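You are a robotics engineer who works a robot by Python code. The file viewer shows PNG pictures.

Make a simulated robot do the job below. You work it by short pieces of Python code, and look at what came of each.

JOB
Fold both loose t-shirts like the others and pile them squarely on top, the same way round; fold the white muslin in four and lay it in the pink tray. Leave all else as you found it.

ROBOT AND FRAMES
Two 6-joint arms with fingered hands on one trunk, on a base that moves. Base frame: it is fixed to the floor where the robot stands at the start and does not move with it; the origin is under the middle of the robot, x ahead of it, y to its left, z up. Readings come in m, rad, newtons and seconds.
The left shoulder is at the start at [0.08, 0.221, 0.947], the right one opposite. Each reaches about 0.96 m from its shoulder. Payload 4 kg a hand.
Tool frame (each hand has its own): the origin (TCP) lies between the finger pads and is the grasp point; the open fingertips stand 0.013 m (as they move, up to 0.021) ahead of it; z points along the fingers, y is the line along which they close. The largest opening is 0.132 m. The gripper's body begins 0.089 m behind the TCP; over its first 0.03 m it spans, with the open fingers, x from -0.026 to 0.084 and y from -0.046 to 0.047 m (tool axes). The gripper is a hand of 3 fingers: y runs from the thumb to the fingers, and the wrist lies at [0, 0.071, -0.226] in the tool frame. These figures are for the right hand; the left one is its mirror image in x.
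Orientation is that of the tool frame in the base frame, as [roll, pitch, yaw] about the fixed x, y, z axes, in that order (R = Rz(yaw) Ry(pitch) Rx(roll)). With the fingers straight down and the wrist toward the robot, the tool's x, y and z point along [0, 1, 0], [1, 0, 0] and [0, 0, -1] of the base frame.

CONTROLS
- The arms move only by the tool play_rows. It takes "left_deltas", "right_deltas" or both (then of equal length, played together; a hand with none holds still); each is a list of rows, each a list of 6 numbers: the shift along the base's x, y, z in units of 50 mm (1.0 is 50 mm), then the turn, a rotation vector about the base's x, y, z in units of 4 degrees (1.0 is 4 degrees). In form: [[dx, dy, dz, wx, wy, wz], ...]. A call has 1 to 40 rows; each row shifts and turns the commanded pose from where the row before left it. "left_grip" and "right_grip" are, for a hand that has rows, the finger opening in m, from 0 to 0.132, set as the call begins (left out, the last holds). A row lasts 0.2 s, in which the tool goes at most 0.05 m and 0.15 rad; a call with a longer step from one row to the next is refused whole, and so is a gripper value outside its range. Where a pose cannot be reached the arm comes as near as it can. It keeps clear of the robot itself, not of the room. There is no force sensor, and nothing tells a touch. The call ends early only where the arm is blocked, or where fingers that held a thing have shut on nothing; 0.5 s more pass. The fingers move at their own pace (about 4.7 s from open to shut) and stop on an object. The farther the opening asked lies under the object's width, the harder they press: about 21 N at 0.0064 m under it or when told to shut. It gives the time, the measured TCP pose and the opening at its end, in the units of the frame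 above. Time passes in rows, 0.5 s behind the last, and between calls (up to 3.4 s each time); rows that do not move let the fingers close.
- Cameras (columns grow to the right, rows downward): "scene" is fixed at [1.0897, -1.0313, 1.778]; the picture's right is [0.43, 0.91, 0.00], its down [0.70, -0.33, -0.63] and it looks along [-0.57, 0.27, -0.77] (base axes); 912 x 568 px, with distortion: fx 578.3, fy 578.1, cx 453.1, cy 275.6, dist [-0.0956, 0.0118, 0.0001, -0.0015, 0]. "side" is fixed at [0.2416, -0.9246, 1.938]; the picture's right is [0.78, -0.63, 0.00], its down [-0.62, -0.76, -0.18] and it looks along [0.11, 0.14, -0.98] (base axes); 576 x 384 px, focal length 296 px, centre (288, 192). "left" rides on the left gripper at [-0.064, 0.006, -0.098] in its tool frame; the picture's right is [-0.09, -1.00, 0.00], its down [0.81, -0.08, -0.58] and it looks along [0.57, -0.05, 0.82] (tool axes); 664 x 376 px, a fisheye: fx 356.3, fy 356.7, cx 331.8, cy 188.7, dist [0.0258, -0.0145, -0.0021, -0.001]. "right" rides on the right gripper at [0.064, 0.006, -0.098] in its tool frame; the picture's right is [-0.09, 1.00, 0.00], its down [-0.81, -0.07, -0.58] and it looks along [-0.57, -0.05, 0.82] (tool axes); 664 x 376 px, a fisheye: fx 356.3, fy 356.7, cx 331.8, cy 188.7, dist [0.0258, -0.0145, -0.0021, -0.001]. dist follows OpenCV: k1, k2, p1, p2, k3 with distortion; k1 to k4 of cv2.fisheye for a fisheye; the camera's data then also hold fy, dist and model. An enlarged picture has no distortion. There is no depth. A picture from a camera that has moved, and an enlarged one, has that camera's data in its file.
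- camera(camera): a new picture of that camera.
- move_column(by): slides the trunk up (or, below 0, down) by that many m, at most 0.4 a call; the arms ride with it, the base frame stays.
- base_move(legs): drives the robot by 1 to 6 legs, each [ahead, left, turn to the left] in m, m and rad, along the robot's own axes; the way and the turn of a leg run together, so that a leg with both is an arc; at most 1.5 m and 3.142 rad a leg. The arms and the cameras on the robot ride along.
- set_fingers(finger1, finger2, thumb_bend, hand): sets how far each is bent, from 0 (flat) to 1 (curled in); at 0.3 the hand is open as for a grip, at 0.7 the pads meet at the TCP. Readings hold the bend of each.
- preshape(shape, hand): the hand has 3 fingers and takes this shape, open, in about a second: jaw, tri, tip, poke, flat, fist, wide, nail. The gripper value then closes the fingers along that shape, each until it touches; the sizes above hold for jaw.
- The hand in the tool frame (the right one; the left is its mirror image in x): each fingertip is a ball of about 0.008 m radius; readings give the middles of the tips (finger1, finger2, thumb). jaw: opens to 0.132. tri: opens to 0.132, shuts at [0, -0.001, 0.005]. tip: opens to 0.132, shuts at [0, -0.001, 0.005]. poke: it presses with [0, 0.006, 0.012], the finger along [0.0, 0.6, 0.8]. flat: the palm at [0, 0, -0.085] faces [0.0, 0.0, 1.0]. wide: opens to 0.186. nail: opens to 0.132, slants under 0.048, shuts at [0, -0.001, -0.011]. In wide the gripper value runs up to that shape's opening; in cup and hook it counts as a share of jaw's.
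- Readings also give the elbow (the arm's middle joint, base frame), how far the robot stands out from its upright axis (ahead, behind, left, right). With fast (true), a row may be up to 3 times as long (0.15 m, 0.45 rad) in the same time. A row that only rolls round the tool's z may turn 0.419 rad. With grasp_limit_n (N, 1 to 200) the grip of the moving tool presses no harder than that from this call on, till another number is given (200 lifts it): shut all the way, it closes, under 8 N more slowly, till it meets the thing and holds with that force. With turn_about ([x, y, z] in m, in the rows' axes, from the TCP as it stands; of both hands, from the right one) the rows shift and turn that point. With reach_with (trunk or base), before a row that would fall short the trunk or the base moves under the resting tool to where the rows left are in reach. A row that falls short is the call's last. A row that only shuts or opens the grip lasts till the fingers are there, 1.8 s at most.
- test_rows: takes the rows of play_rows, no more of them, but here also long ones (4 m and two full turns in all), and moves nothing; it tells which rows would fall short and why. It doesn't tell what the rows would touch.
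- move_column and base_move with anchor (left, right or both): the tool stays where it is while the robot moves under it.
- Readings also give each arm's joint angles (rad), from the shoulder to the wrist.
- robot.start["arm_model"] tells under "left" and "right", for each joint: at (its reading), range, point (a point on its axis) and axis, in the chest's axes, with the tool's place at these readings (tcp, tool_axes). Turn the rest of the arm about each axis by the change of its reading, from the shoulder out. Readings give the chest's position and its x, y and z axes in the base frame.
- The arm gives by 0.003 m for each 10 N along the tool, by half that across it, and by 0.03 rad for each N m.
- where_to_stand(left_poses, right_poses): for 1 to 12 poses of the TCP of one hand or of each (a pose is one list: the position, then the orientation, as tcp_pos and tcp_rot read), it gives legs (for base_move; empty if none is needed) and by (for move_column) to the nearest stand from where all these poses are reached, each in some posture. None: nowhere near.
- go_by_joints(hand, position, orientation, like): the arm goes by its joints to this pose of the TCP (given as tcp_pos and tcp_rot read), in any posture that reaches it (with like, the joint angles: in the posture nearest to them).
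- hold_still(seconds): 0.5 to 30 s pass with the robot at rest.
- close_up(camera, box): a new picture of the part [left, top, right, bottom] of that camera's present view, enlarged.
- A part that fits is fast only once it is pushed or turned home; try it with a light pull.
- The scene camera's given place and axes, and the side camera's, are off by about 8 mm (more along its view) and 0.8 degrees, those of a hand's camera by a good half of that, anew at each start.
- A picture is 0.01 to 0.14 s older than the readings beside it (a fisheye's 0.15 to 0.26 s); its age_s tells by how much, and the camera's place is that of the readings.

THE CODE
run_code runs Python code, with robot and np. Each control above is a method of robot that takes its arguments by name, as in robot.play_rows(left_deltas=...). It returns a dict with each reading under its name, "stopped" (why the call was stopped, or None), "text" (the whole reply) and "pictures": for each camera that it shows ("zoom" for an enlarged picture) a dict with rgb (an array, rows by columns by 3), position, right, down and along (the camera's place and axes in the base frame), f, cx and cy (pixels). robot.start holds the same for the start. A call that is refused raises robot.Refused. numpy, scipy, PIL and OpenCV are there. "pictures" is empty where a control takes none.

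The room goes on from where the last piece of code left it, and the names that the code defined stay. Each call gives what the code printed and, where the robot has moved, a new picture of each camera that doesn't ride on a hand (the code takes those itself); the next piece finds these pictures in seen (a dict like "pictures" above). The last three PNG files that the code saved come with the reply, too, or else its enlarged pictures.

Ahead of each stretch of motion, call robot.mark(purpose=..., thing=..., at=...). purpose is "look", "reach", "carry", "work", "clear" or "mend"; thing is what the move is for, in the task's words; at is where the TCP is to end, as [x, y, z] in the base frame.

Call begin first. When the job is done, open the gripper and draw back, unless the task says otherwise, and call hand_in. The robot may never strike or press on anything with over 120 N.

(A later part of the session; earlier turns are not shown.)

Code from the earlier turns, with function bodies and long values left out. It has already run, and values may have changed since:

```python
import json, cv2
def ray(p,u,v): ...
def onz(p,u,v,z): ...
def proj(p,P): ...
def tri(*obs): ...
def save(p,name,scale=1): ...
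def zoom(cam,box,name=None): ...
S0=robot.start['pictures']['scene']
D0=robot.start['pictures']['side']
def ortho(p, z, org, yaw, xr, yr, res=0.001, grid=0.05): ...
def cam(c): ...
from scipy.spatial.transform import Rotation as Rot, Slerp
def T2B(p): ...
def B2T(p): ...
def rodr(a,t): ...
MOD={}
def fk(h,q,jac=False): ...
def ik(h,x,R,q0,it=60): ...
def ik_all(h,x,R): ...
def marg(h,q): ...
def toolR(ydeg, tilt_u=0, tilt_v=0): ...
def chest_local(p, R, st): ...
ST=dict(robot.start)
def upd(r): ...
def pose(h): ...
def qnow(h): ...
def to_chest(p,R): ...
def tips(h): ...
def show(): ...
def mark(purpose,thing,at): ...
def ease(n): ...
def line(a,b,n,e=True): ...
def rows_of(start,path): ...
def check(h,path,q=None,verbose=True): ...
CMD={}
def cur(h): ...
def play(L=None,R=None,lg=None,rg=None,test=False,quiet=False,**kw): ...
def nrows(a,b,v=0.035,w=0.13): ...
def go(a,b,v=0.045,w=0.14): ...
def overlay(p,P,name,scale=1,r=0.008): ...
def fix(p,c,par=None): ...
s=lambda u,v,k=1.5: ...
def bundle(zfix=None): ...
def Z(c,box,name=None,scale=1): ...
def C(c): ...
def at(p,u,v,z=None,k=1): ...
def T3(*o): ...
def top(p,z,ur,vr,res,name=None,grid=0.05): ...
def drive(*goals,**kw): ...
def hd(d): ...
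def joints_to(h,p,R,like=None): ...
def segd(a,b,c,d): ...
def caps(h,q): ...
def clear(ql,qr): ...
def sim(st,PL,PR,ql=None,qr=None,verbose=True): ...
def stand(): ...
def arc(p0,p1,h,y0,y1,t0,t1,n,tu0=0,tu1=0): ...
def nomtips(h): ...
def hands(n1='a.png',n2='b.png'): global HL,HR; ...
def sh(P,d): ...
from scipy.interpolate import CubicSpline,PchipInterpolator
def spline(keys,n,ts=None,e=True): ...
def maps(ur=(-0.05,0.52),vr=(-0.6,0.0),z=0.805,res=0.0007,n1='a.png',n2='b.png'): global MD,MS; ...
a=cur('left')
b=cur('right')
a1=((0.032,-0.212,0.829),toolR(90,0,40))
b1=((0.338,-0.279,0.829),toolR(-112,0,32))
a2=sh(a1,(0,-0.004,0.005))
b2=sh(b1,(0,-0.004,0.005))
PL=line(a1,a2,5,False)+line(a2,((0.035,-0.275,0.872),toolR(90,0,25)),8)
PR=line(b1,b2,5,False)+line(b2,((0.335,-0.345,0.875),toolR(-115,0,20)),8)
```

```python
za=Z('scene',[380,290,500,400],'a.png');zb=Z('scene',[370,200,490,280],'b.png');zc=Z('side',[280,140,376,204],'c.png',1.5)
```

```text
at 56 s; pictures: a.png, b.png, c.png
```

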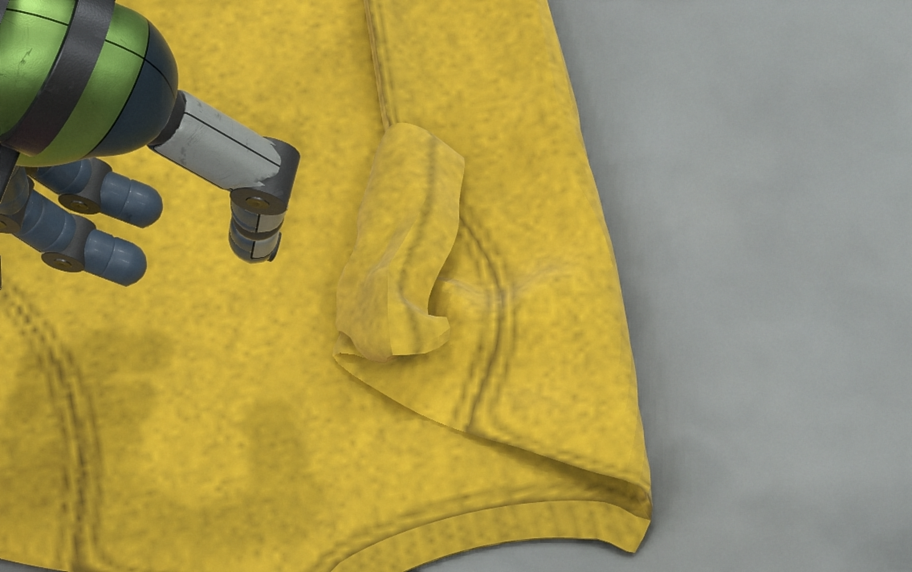

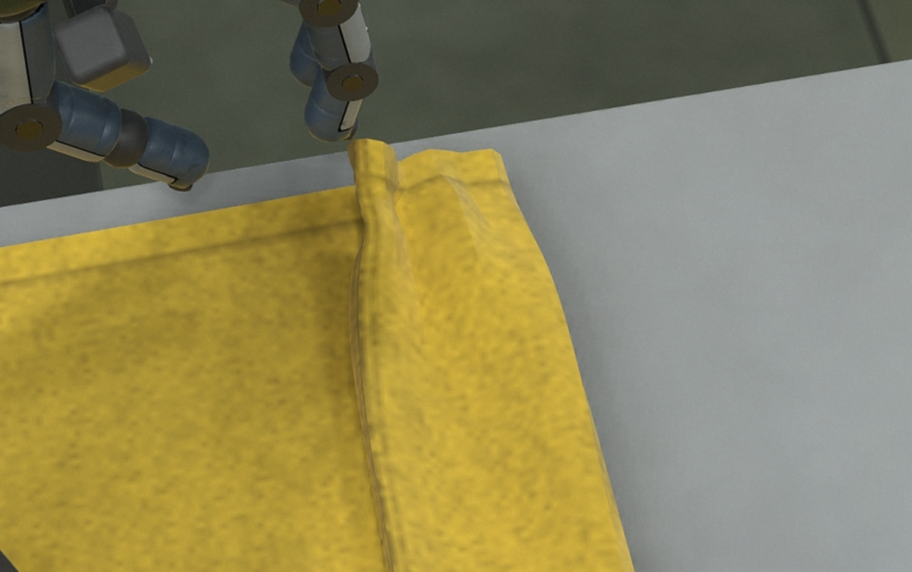

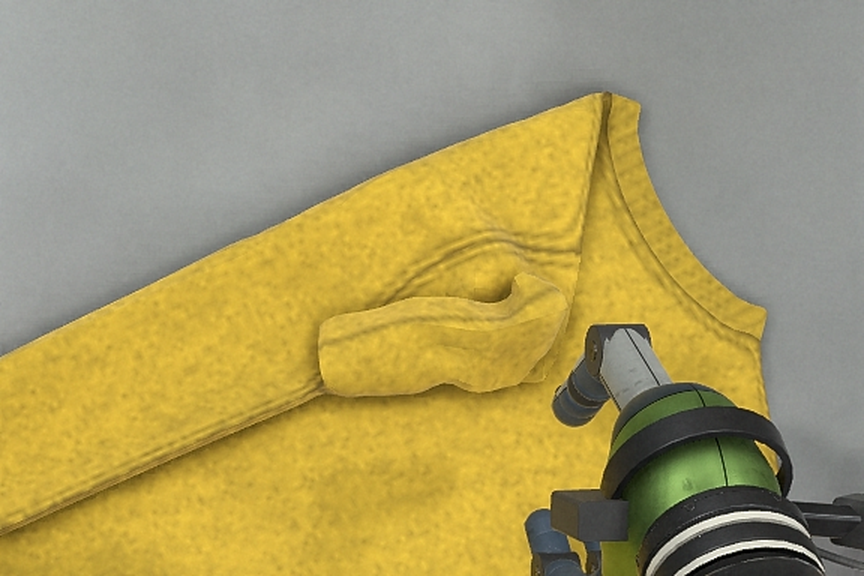

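```python
print(T3((za,464,158),(zc,*s(322,319))),T3((za,447,317),(zc,*s(522,272))),T3((za,334,354),(zc,*s(546,381))),T3((za,385,130),(zc,*s(322,390))),T3((za,651,500),(zc,*s(605,93))),T3((za,468,431),(zc,*s(583,253))))
Z('scene',[115,275,245,385],'a.png');Z('side',[312,282,408,354],'b.png',1.6);Z('scene',[0,260,200,420],'c.png');
```

```text
(array([ 0.2823, -0.2367,  0.8111]), 0.0009) (array([ 0.3641, -0.2605,  0.8321]), 0.0003) (array([ 0.3564, -0.3035,  0.8079]), 0.0005) (array([ 0.2665, -0.2652,  0.8169]), 0.0006) (array([ 0.442 , -0.2019,  0.8095]), 0.0) (array([ 0.3987, -0.2608,  0.807 ]), 0.0002)
at 56 s; pictures: a.png, b.png, c.png
```

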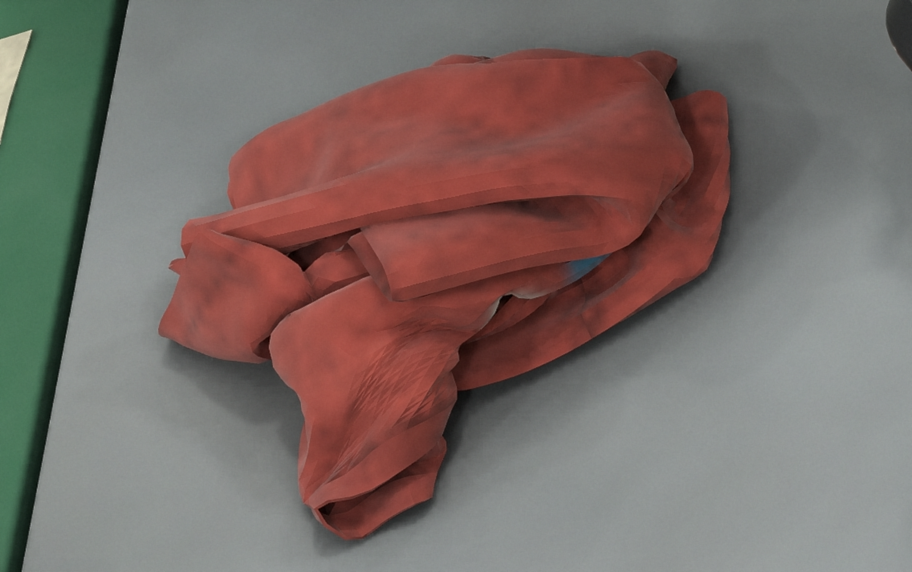

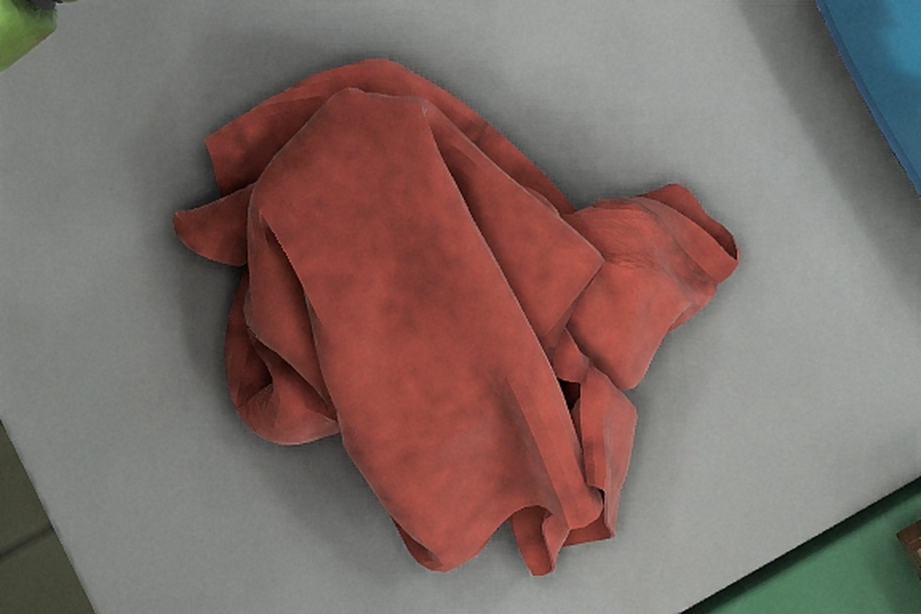

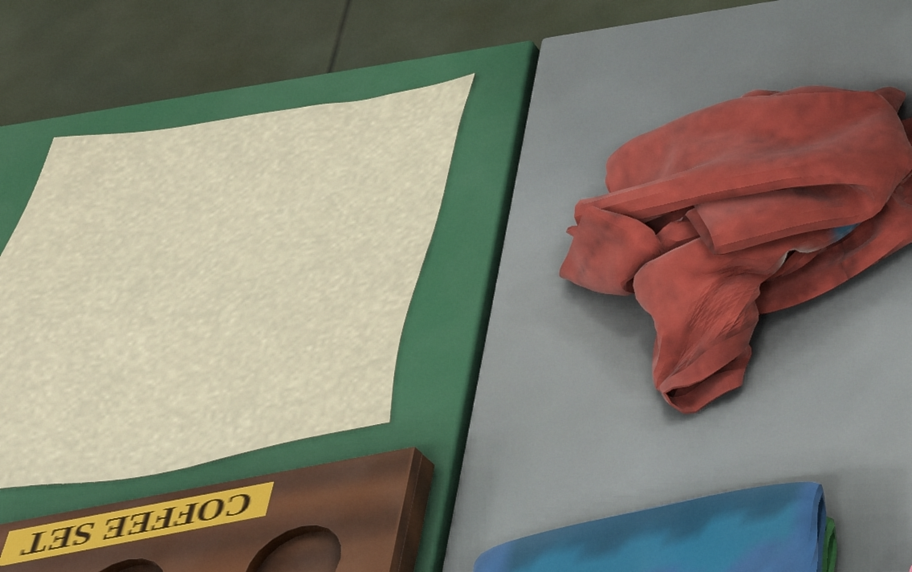

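```python
def tipat(h,which,P,R,gap):
    # TCP pose that puts a tip's middle (thumb, or the middle of both fingers) at P
    g=gap/2+0.008;o=np.array([0,-g-.001,.0042]) if which=='thumb' else np.array([0,g,.0052])
    return (np.array(P,float)-R@o,R)
mark('mend','yellow t-shirt, smooth the turned-back cuff',(0.28,-0.38,0.83))
Rr=toolR(-110,0,-8);Rl=toolR(90,0,-6);g=0.055
r0=tipat('right','thumb',(0.335,-0.232,0.850),Rr,g);r1=tipat('right','thumb',(0.335,-0.232,0.8175),Rr,g);r2=tipat('right','thumb',(0.312,-0.305,0.8165),Rr,g);r3=tipat('right','thumb',(0.298,-0.352,0.8165),Rr,g);r4=tipat('right','thumb',(0.295,-0.385,0.85),Rr,g)
l0=tipat('left','f',(0.026,-0.205,0.850),Rl,0.033);l1=tipat('left','f',(0.026,-0.208,0.8195),Rl,0.033);l2=tipat('left','f',(0.026,-0.245,0.8160),Rl,0.033);l3=tipat('left','f',(0.026,-0.275,0.8160),Rl,0.033);l4=tipat('left','f',(0.028,-0.31,0.85),Rl,0.033)
PR=line(cur('right'),r0,8)+line(r0,r1,4)+line(r1,r2,6,False)+line(r2,r3,4,False)+line(r3,r4,4)
PL=line(cur('left'),l0,8)+line(l0,l1,4)+line(l1,l2,6,False)+line(l2,l3,4,False)+line(l3,l4,4)
sim(stand(),PL,PR,qnow('left'),qnow('right'))
play(L=PL,R=PR,rg=g)
maps(n2=None);hands('b.png','c.png')
```

```text
left err 0.000 qmin [-0.9  -0.19  1.89  0.27 -1.78  1.64] qmax [-0.42 -0.07  2.03  0.82 -1.55  2.06] elbow z 1.03
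  right err 0.000 qmin [-0.1  -0.07  1.53  0.31 -1.48  2.2 ] qmax [ 0.29  0.19  1.93  0.87 -1.24  2.48] elbow z 1.03
  clear [0.115 0.133 0.141 0.143 0.145 0.144 0.141 0.136 0.113]
t 61.6 stopped None base [-0.25  -0.387] 27.7 chest z 1.4061
  left [ 0.0279 -0.3341  0.8576] y [ 0.    0.99 -0.1 ] z [-0.   -0.1  -0.99] gap 0.0333 q [-0.76 -0.14  1.96  0.76 -1.55  1.93] tipz [0.8498 0.8505 0.8565]
  right [ 0.2819 -0.4201  0.8599] y [-0.34 -0.93  0.13] z [ 0.   -0.14 -0.99] gap 0.0553 q [ 0.22 -0.08  1.94  0.43 -1.49  2.21] tipz [0.8606 0.8585 0.8515]
at 62 s; pictures: scene, side, a.png, b.png, c.png
```

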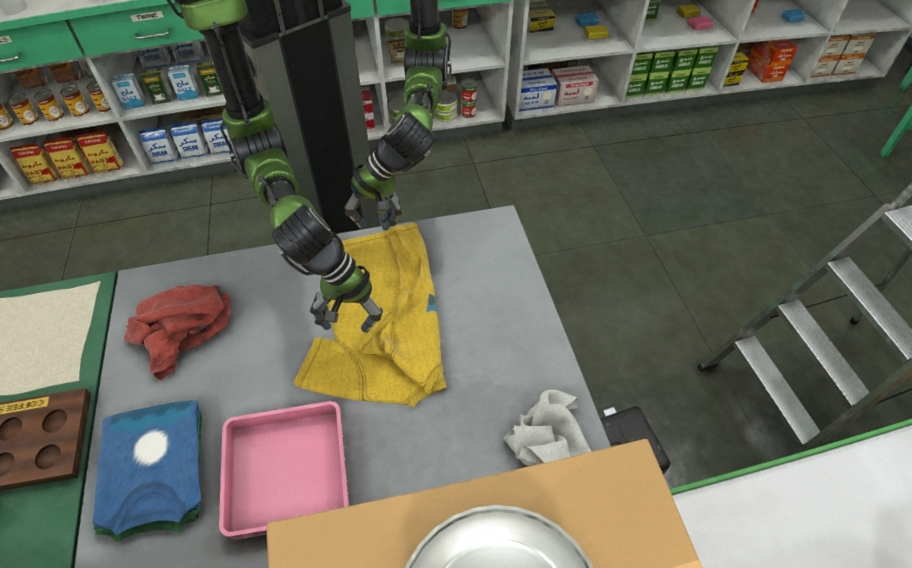

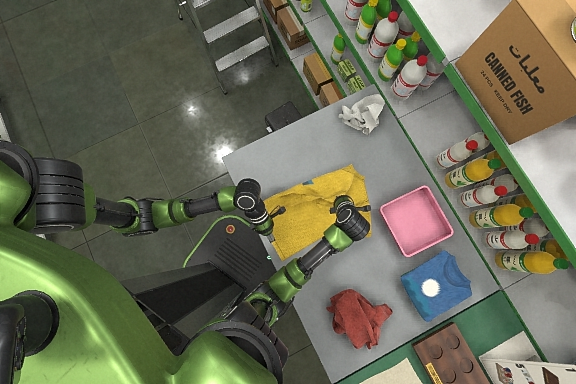

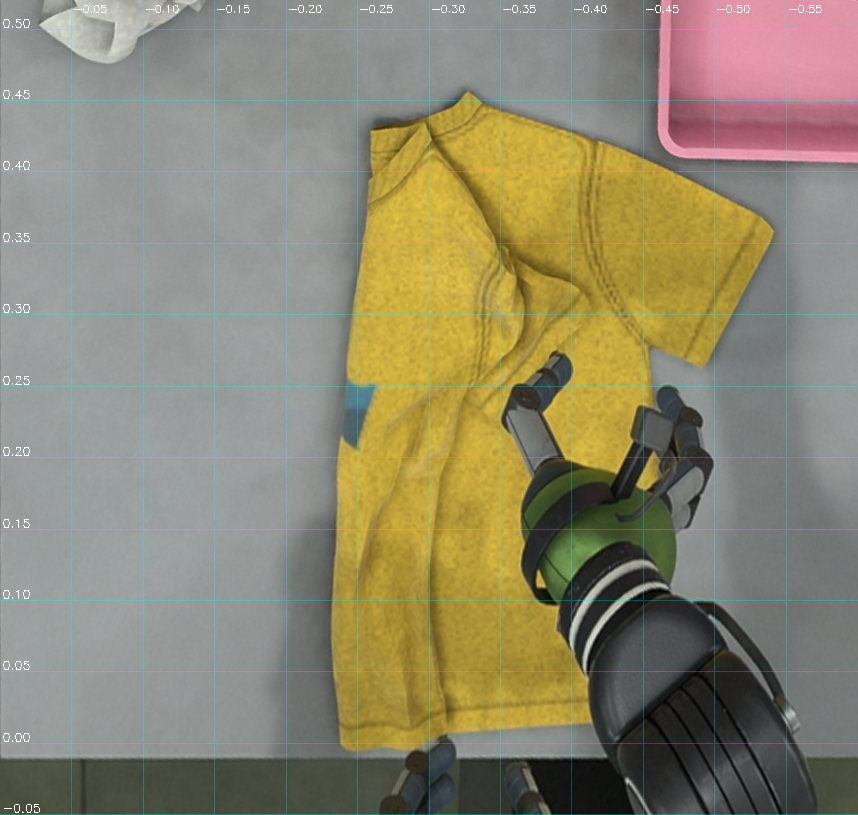

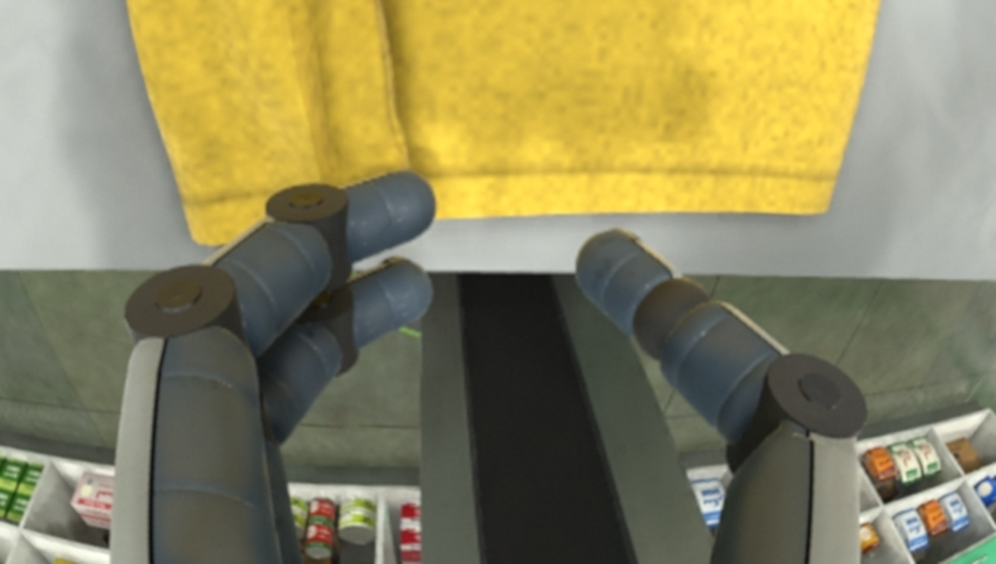

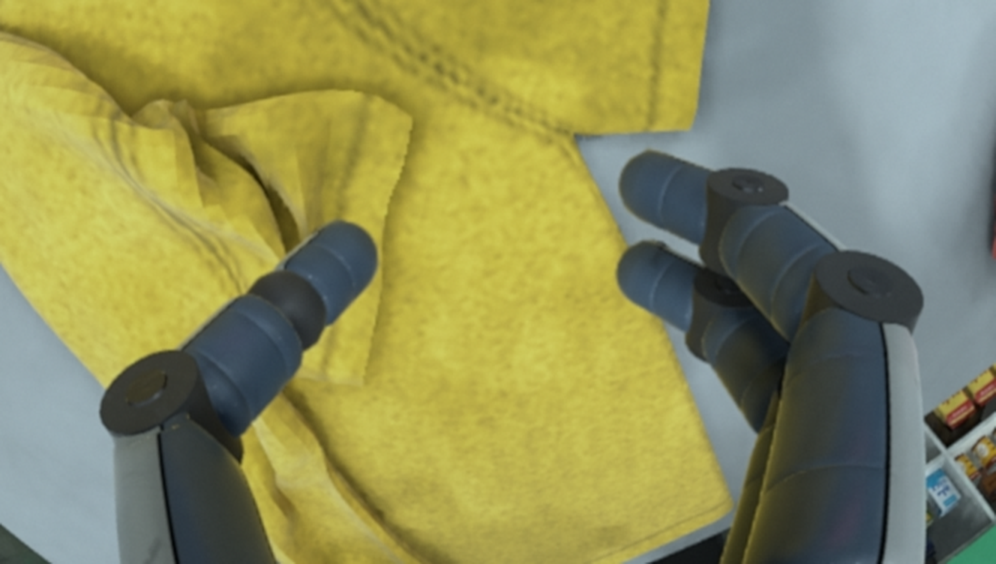

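```python
za=Z('scene',[340,290,470,410],'a.png');zb=Z('scene',[350,205,460,305],'b.png');zc=Z('side',[262,155,382,235],'c.png',1.6)
```

```text
at 62 s; pictures: a.png, b.png, c.png
```

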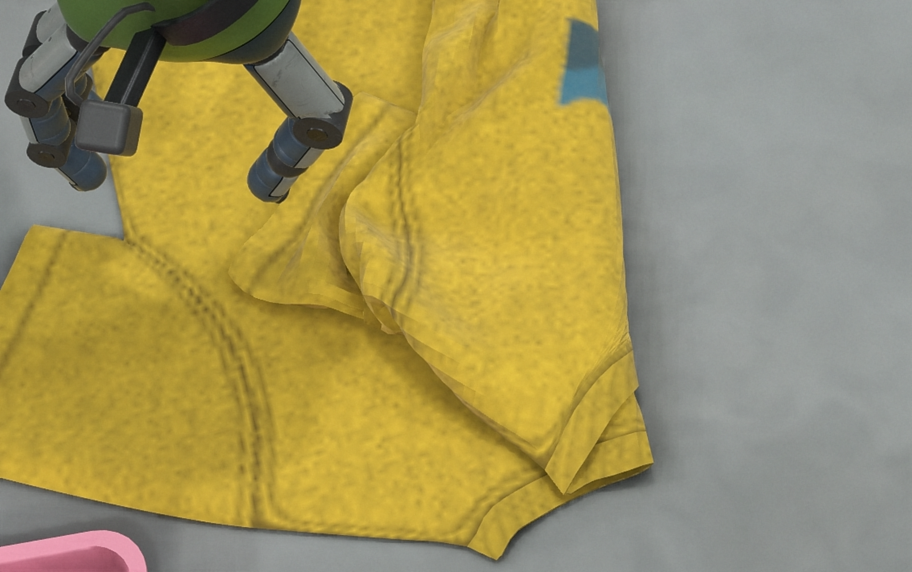

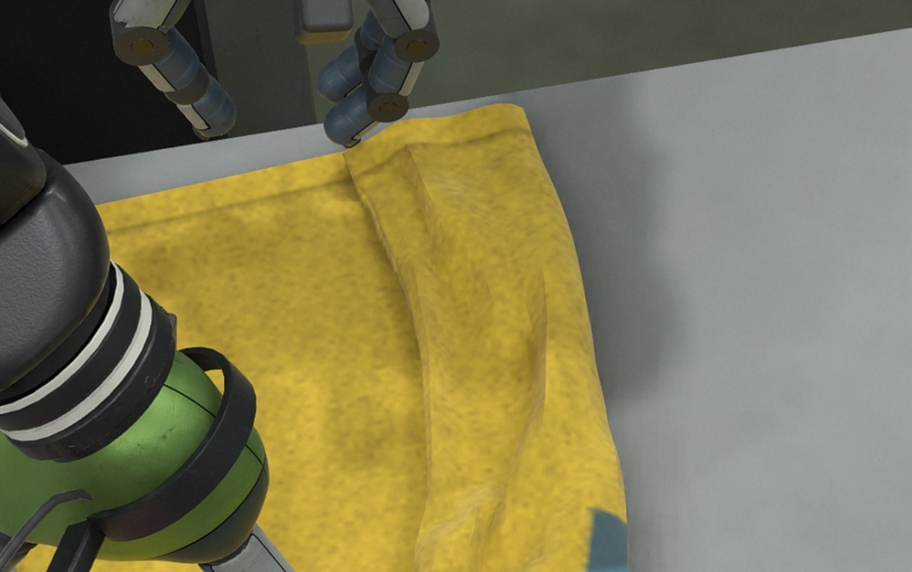

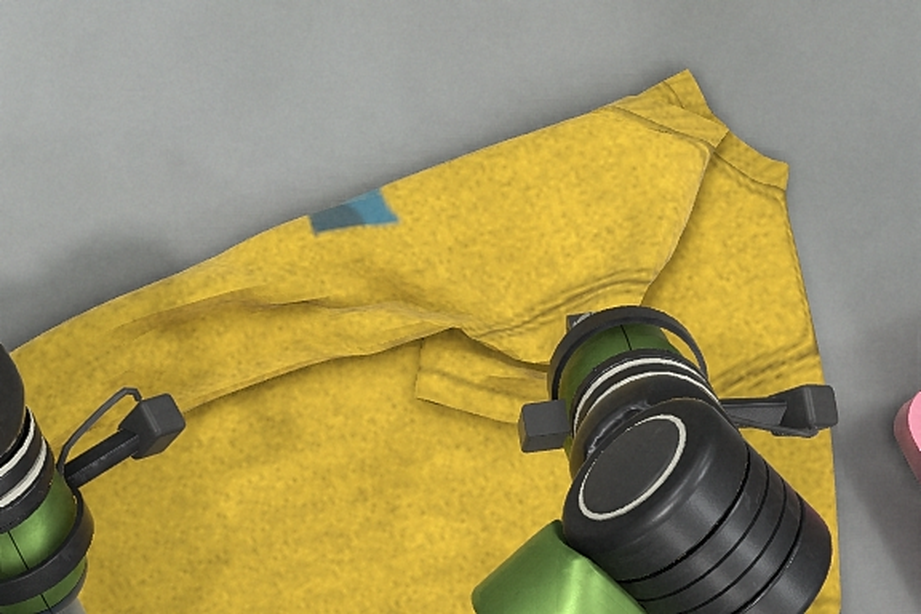

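```python
top(HR,0.809,(0.19,0.38),(-0.46,-0.26),0.0003,'a.png',0.01);top(za,0.809,(0.19,0.38),(-0.46,-0.26),0.0003,'b.png',0.01)
top(HL,0.809,(-0.02,0.11),(-0.38,-0.2),0.0003,'c.png',0.01)
print(T3((za,229,272),(HR,*s(412,118))),T3((za,361,95),(HR,*s(362,385))),T3((za,339,225),(HR,*s(287,250))),T3((zb,345,152),(HL,*s(412,180))))
```

```text
(array([ 0.3061, -0.4124,  0.8082]), 0.0008) (array([ 0.2305, -0.3464,  0.8101]), 0.0003) (array([ 0.2953, -0.3632,  0.8172]), 0.0041) (array([ 0.0394, -0.3135,  0.8381]), 0.0004)
at 62 s; pictures: a.png, b.png, c.png
```

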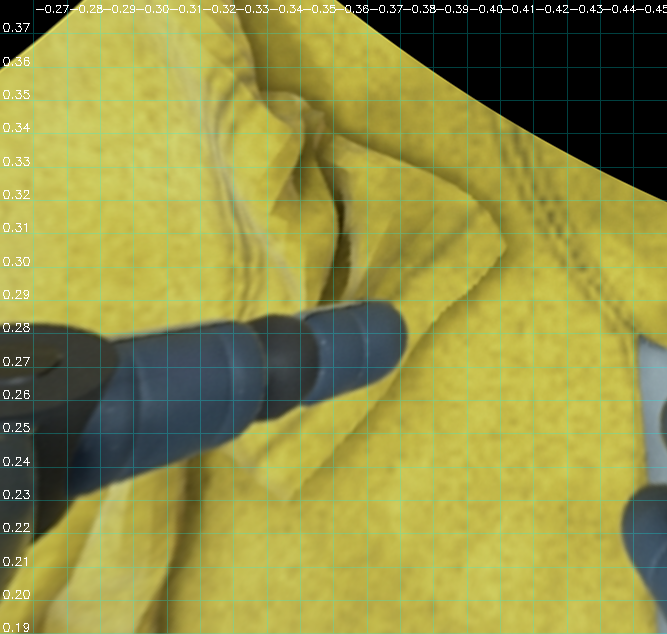

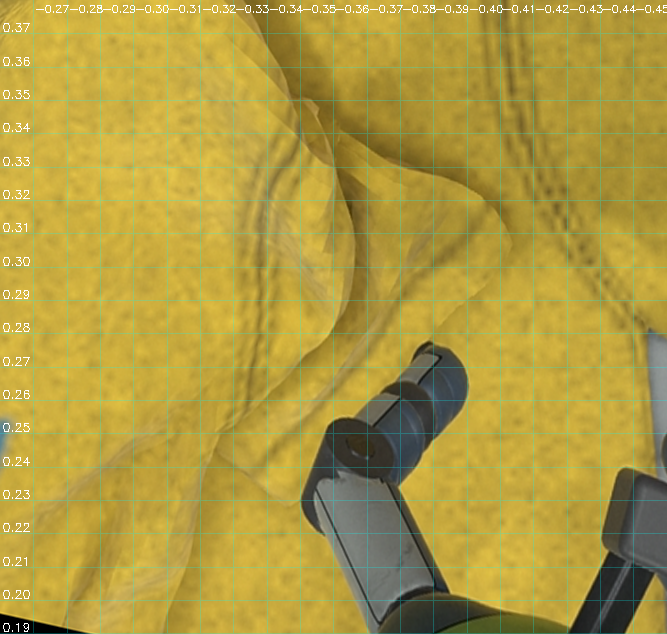

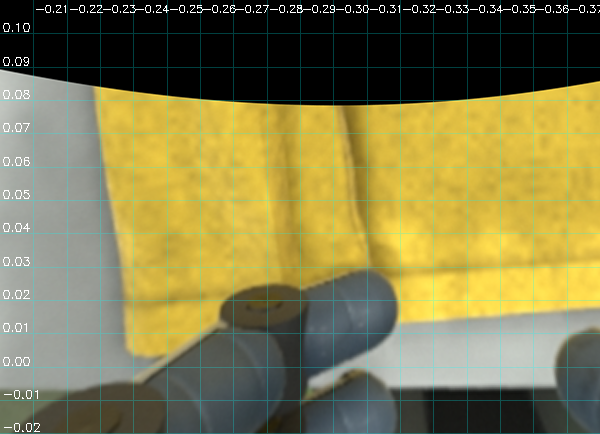

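```python
mark('mend','yellow t-shirt, lift the left flap to lay it again',(0.29,-0.375,0.82))
gl=(np.array([0.095,-0.279,0.8190]),toolR(90));gr=(np.array([0.2895,-0.379,0.8190]),toolR(-41))
def approach(h,g,up=0.03,n1=None,n2=5):
    pre=sh(g,(0,0,up));a=cur(h)
    return line(a,pre,n1 or nrows(a,pre,0.045,0.14))+line(pre,g,n2)
PL=approach('left',gl,0.03,15);PR=approach('right',gr,0.03,15)
sim(stand(),PL,PR,qnow('left'),qnow('right'))
play(L=PL,R=PR,lg=0.027,rg=0.03)
hands()
```

```text
left err 0.000 qmin [-0.75 -0.15  1.72  0.69 -1.66  1.77] qmax [-0.62  0.01  1.96  0.77 -1.56  1.93] elbow z 1.03
  right err 0.033 qmin [ 0.2  -0.07  1.54  0.45 -2.01  1.18] qmax [ 0.24  0.16  1.93  0.68 -1.5   2.19] elbow z 1.03
  clear [0.11  0.113 0.118 0.111 0.103 0.092 0.091 0.092 0.089 0.085]
t 66.2 stopped None base [-0.25  -0.387] 27.7 chest z 1.4063
  left [ 0.0947 -0.2787  0.82  ] y [ 0.  1. -0.] z [ 0. -0. -1.] gap 0.0273 q [-0.63  0.    1.72  0.69 -1.6   1.77] tipz [0.8151 0.8145 0.8167]
  right [ 0.2888 -0.3815  0.8178] y [ 0.66 -0.75  0.02] z [ 0.03 -0.01 -1.  ] gap 0.0297 q [ 0.22  0.11  1.59  0.65 -1.94  1.28] tipz [0.8127 0.8128 0.8136]
at 67 s; pictures: scene, side, a.png, b.png
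```

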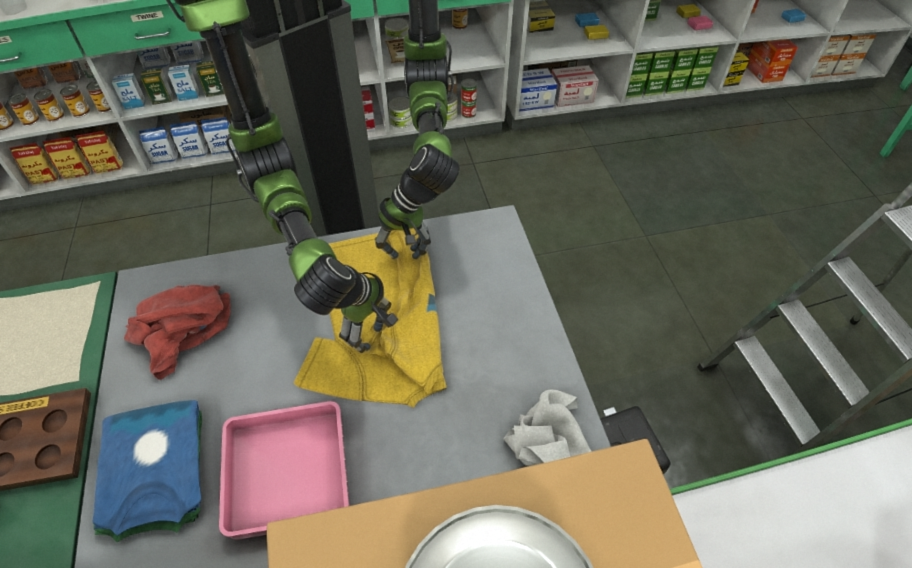

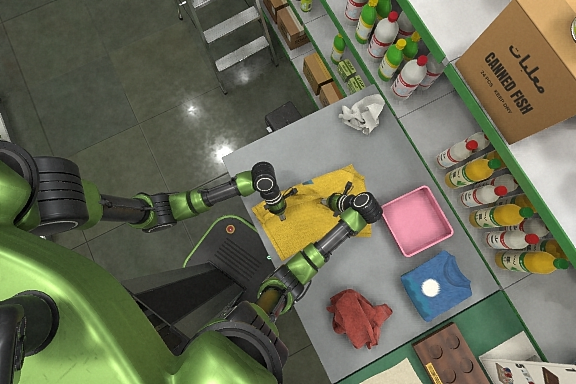

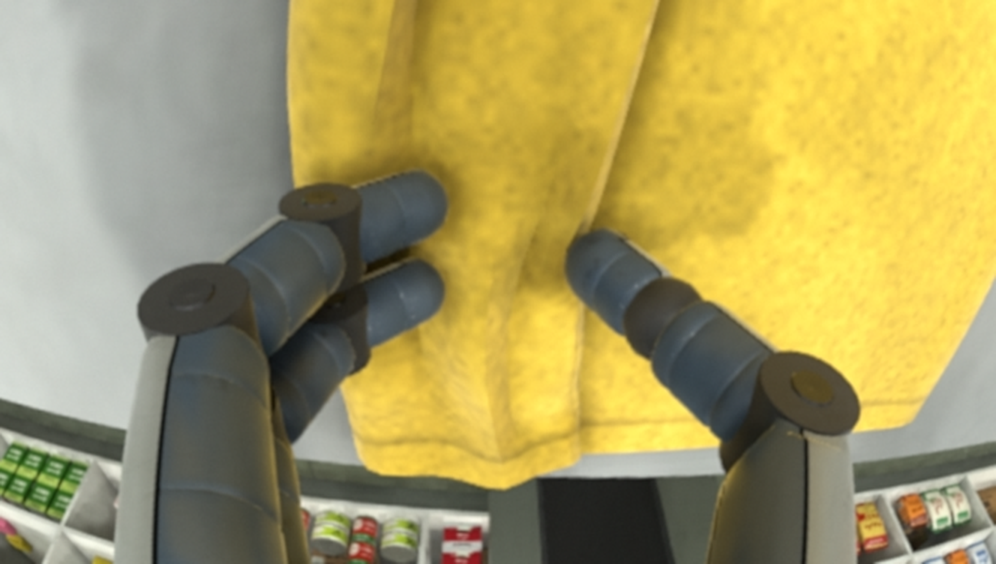

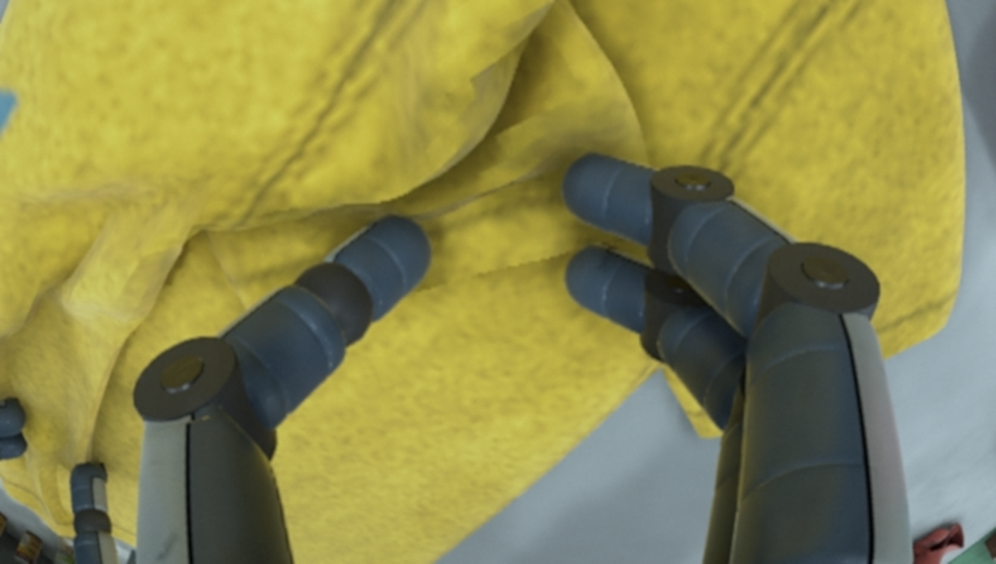

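```python
def ok(PL=None,PR=None,lim=0.004,verbose=False):
    Q={};good=True
    for h,P in(('left',PL),('right',PR)):
        q=qnow(h);Qs=[]
        if P is None: Q[h]=[q];continue
        for i,(p,R) in enumerate(P):
            q2,e=ik(h,*to_chest(p,R),q)
            if e>lim or np.abs(q2-q).max()>0.6:
                print('BAD',h,i,len(P),round(e,4),np.round(q2,2),np.round(p,3));good=False;break
            q=q2;Qs.append(q)
        Q[h]=Qs or [q]
        if verbose: print(h,np.round(np.min(Q[h],0),2),np.round(np.max(Q[h],0),2))
    n=max(len(Q['left']),len(Q['right']))
    c=min(clear(Q['left'][min(i,len(Q['left'])-1)],Q['right'][min(i,len(Q['right'])-1)]) for i in range(n))
    if verbose or c<0.03: print('clear',round(c,3))
    return good and c>0.008
def run(L=None,R=None,**kw):
    assert ok(L,R),'path not fit'
    return play(L=L,R=R,**kw)
a=cur('left');b=cur('right')
PL=[a]*7+line(a,sh(a,(0,0.012,0.032)),6);PR=[b]*7+line(b,((0.295,-0.352,0.858),toolR(-55,10)),6)
run(L=PL,R=PR,lg=0,rg=0)
hands();Z('scene',[280,200,590,420],'c.png');
```

```text
BAD right 0 13 0.0071 [ 0.21  0.16  1.53  0.64 -2.01  1.18] [ 0.29  -0.379  0.819]
Traceback (most recent call last):
  File "code31", line 23, in <module>
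    run(L=PL,R=PR,lg=0,rg=0)
    ~~~^^^^^^^^^^^^^^^^^^^^^
  File "code31", line 19, in run
    assert ok(L,R),'path not fit'
           ~~^^^^^
AssertionError: path not fit
at 67 s; pictures: none, as the robot has not moved
```

```python
print(robot.test_rows(left_deltas=[[0,0,0,0,0,0]],right_deltas=[[0,0,0,0,0,0]])['text'])
for h in('left','right'):
    p,R=cur(h);print(h,'cmd',np.round(T2B(p+np.array(ST[h+'_fingertips'])@R.T),4).tolist());print(h,'meas',np.round(T2B(tips(h)),4).tolist())
r=robot.camera(camera='right');print({k:v for k,v in r.items() if k not in('pictures',)})
```

```text
every row is in reach
left fingertips at the last pose, as now bent (base frame): [[0.313, -0.763, 0.814], [0.29, -0.757, 0.814], [0.292, -0.803, 0.815]]
right fingertips at the last pose, as now bent (base frame): [[0.487, -0.936, 0.812], [0.466, -0.948, 0.811], [0.453, -0.901, 0.811]]
left cmd [[0.3135, -0.7629, 0.8142], [0.2886, -0.7585, 0.8136], [0.2916, -0.8032, 0.8156]]
left meas [[0.3133, -0.7626, 0.8151], [0.2885, -0.7581, 0.8145], [0.2914, -0.8029, 0.8167]]
right cmd [[0.4889, -0.9306, 0.8132], [0.471, -0.945, 0.8136], [0.4515, -0.9, 0.8154]]
right meas [[0.4861, -0.936, 0.8127], [0.4664, -0.9478, 0.8128], [0.4532, -0.9005, 0.8136]]
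{'stopped': None, 'text': 'taken', 'taken': ''}
at 67 s; pictures: scene, side
```

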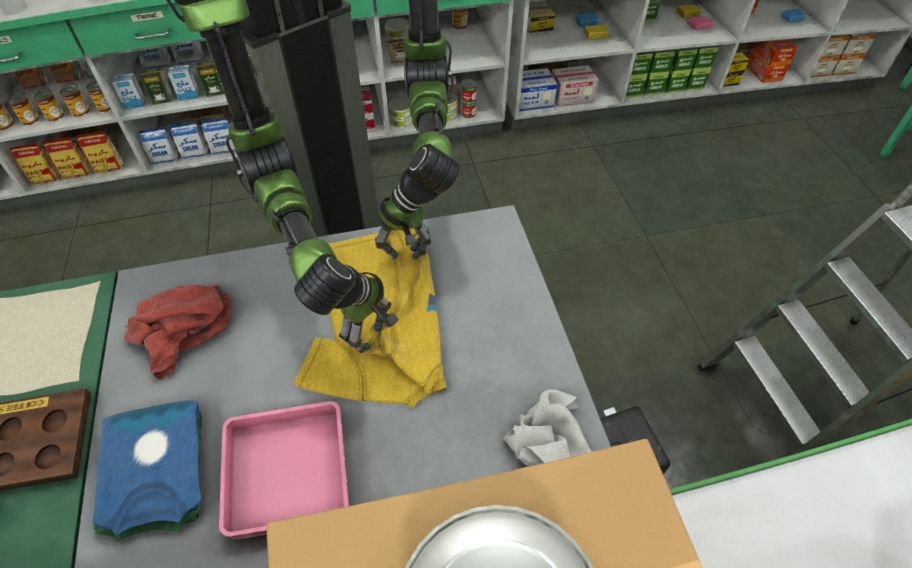

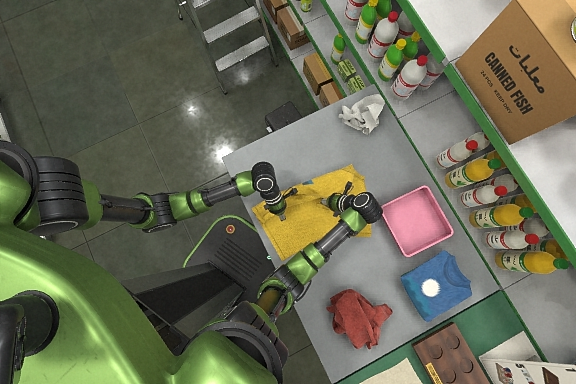

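```python
import re
for h in MOD:
    MOD[h]['rng']=MOD[h]['rng'].copy();MOD[h]['rng'][4]=[-1.97,1.97]
def sync():
    t=robot.test_rows(left_deltas=[[0]*6],right_deltas=[[0]*6])['text']
    for h in('left','right'):
        m=re.search(h+r' fingertips at the last pose[^:]*: (\[\[.*?\]\])',t)
        P=B2T(json.loads(m.group(1)));p,R=cur(h);ft=np.array(ST[h+'_fingertips'])
        d=P-(p+ft@R.T)
        if np.abs(d).max()>0.0022:
            p,R=pose(h);CMD[h]=(p+(P-(p+ft@R.T)).mean(0),R);print('resynced',h,np.round(CMD[h][0],4))
sync()
a=cur('left');b=cur('right');b=(np.r_[b[0][:2],0.8183],b[1])
PL=[a]*7+line(a,sh(a,(0,0.012,0.032)),7);PR=[b]*7+line(b,((0.295,-0.352,0.858),toolR(-65,12)),7)
run(L=PL,R=PR,lg=0,rg=0)
hands();Z('scene',[280,200,590,420],'c.png');
```

```text
resynced right [ 0.289  -0.3817  0.8161]
t 70.3 stopped None base [-0.25  -0.387] 27.7 chest z 1.4062
  left [ 0.095  -0.2664  0.8512] y [ 0.  1. -0.] z [ 0. -0. -1.] gap 0.0 q [-0.59  0.    1.81  0.7  -1.69  1.81] tipz [0.8452 0.8452 0.8466]
  right [ 0.2951 -0.3515  0.8585] y [ 0.41 -0.91  0.09] z [ 0.21 -0.   -0.98] gap 0.0 q [ 0.14  0.    1.84  0.62 -1.69  1.54] tipz [0.8549 0.8521 0.8543]
at 72 s; pictures: scene, side, a.png, b.png, c.png
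```

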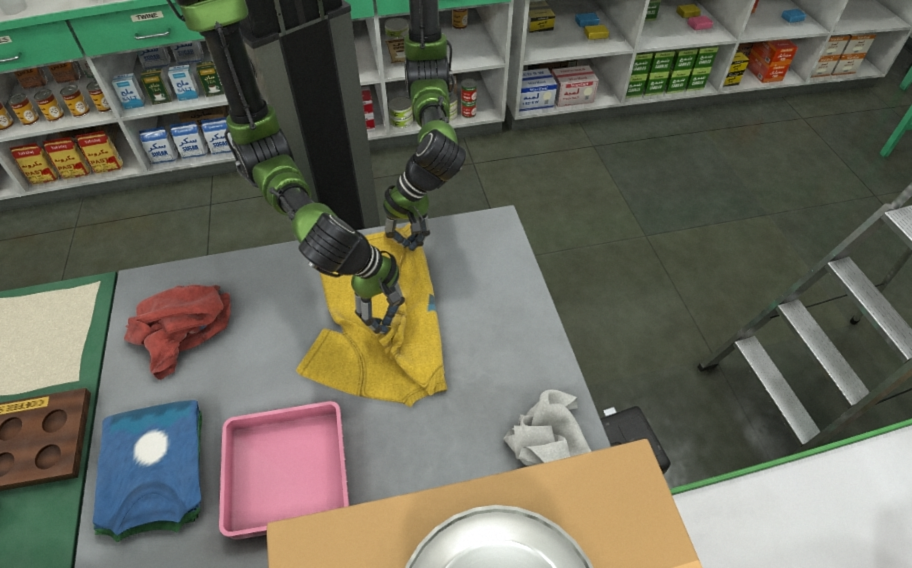

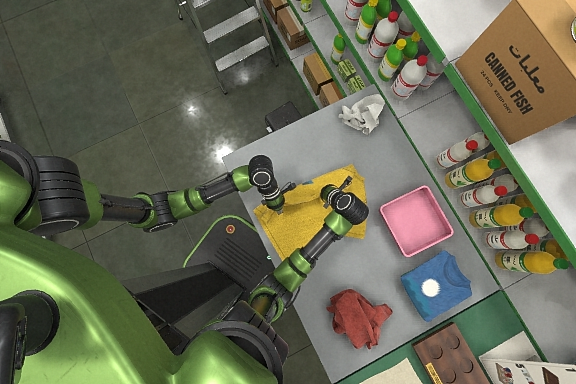

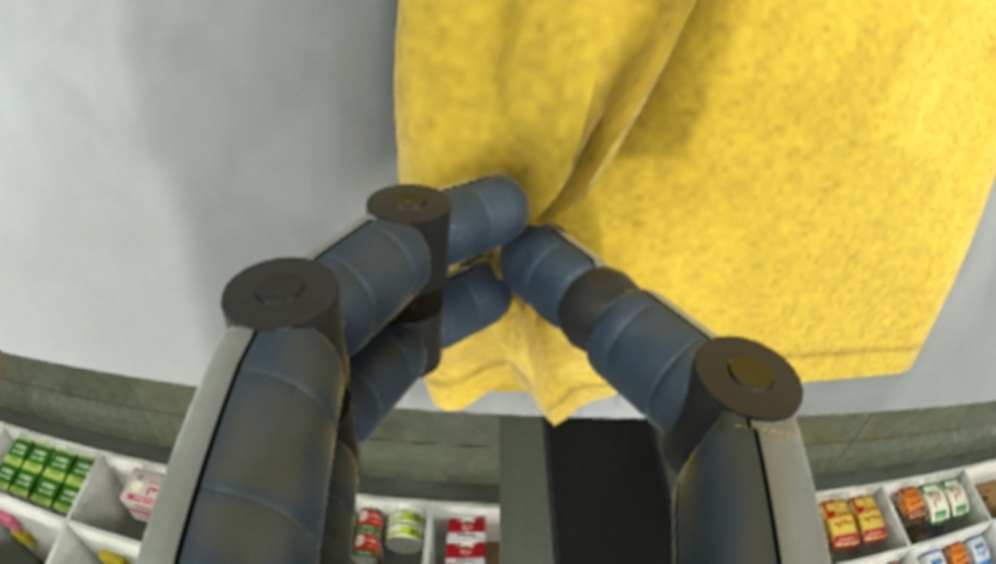

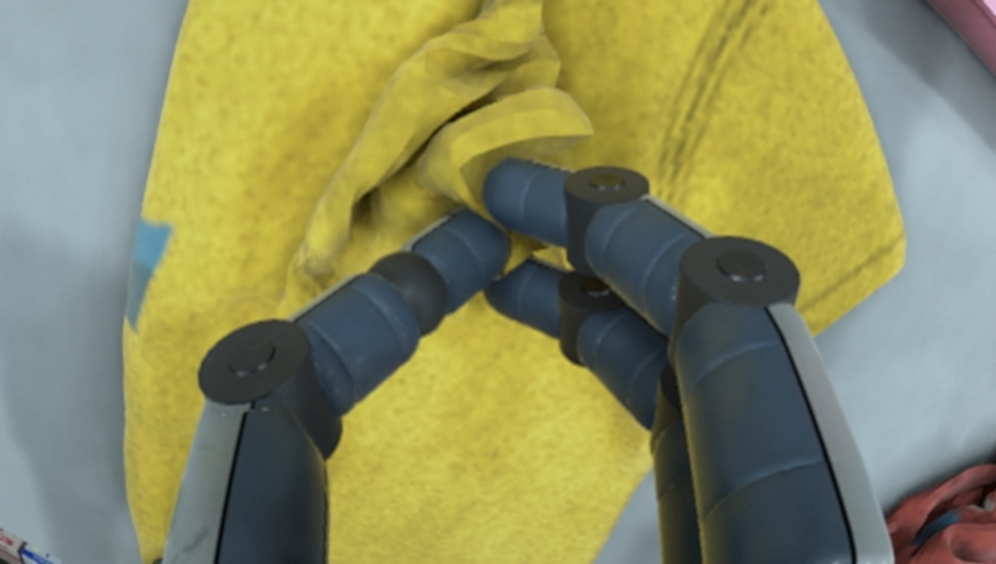

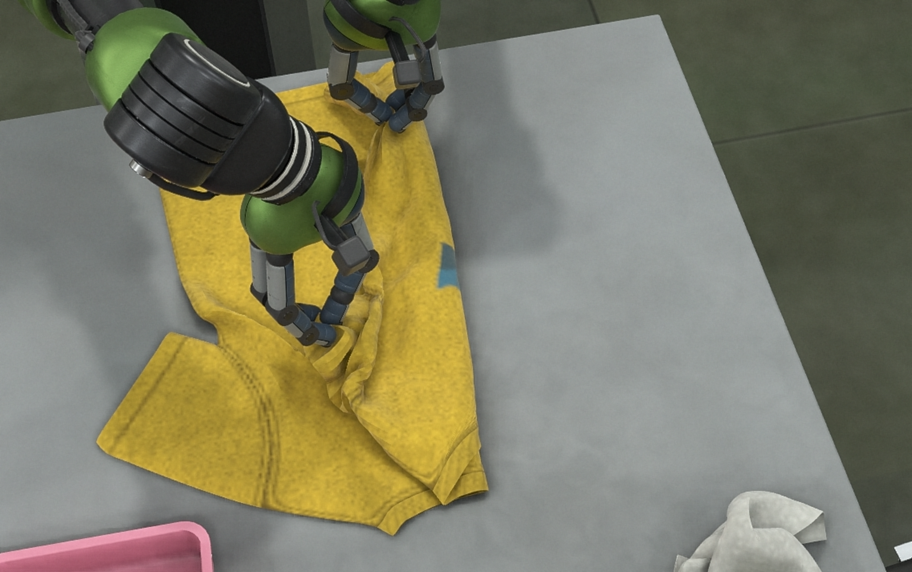

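```python
a=cur('left');b=cur('right')
PR=line(b,((0.325,-0.225,0.955),toolR(-80,12)),12)
PL=line(a,((0.05,-0.265,0.865),toolR(90)),12)
run(L=PL,R=PR,lg=0.04)
hands();Z('scene',[280,200,590,420],'c.png');
```

```text
t 75.3 stopped None base [-0.25  -0.387] 27.7 chest z 1.4062
  left [ 0.0499 -0.2649  0.865 ] y [ 0.  1. -0.] z [ 0. -0. -1.] gap 0.0406 q [-0.61 -0.11  1.97  0.7  -1.71  1.85] tipz [0.8602 0.8607 0.8612]
  right [ 0.3246 -0.2247  0.9549] y [ 0.17 -0.98  0.03] z [ 0.21  0.   -0.98] gap 0.0 q [-0.11  0.24  1.83  0.52 -1.59  2.05] tipz [0.9512 0.9482 0.9511]
at 75 s; pictures: scene, side, a.png, b.png, c.png
```

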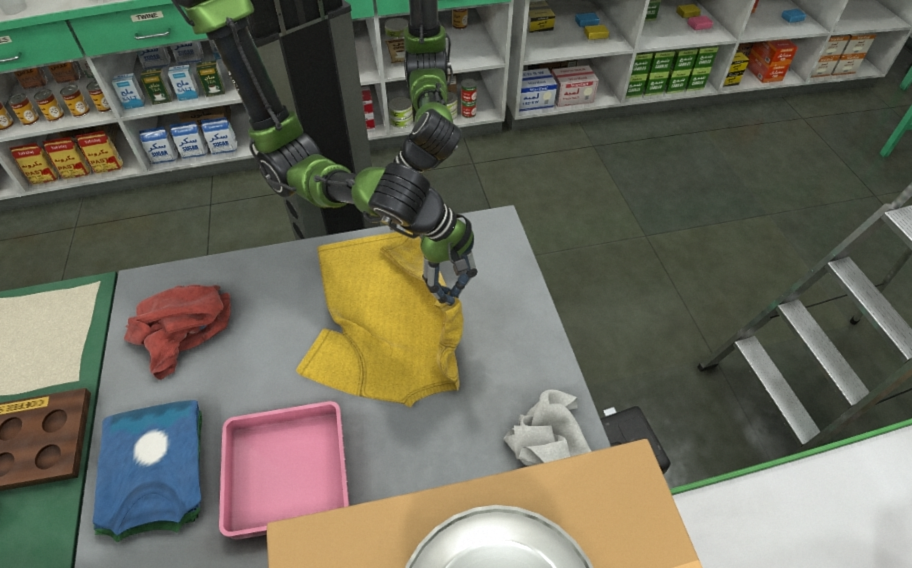

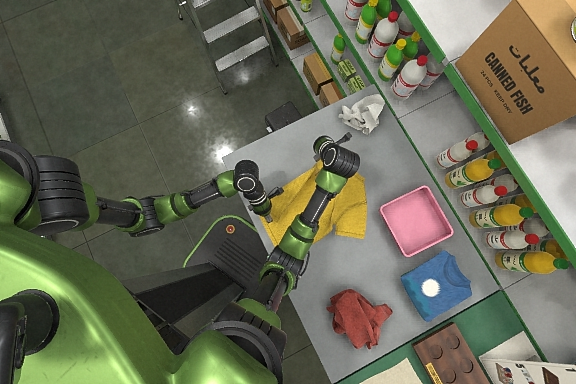

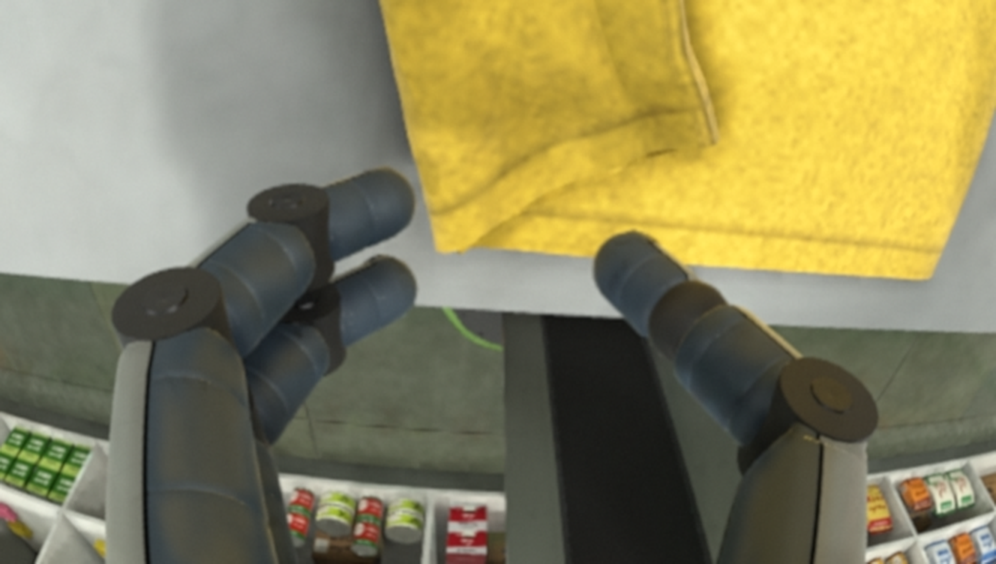

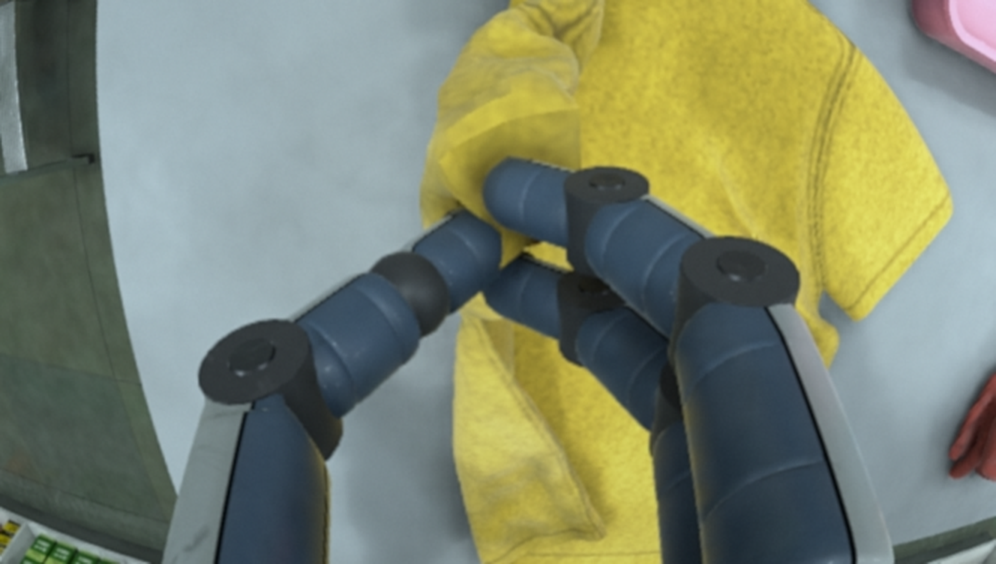

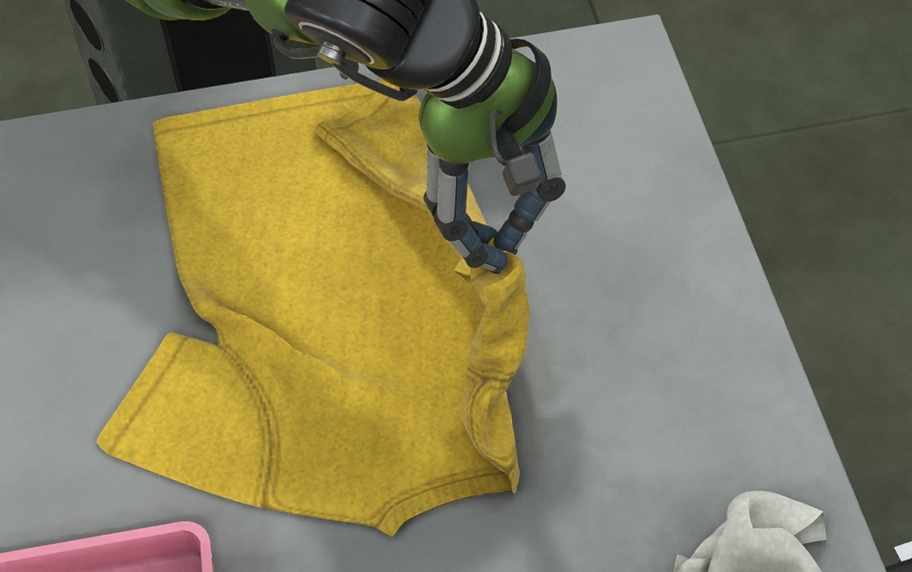

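```python
zs_=Z('scene',[280,200,590,420])
print(T3((zs_,316,133),(HL,*s(714,143))),T3((zs_,153,122),(HL,*s(932,279))))
top(HL,0.809,(-0.02,0.13),(-0.40,-0.2),0.0003,'a.png',0.01);maps(n1='b.png',n2=None)
```

```text
(array([ 0.0655, -0.3325,  0.8056]), 0.0004) (array([ 0.0205, -0.4701,  0.8029]), 0.0009)
at 75 s; pictures: a.png, b.png
```

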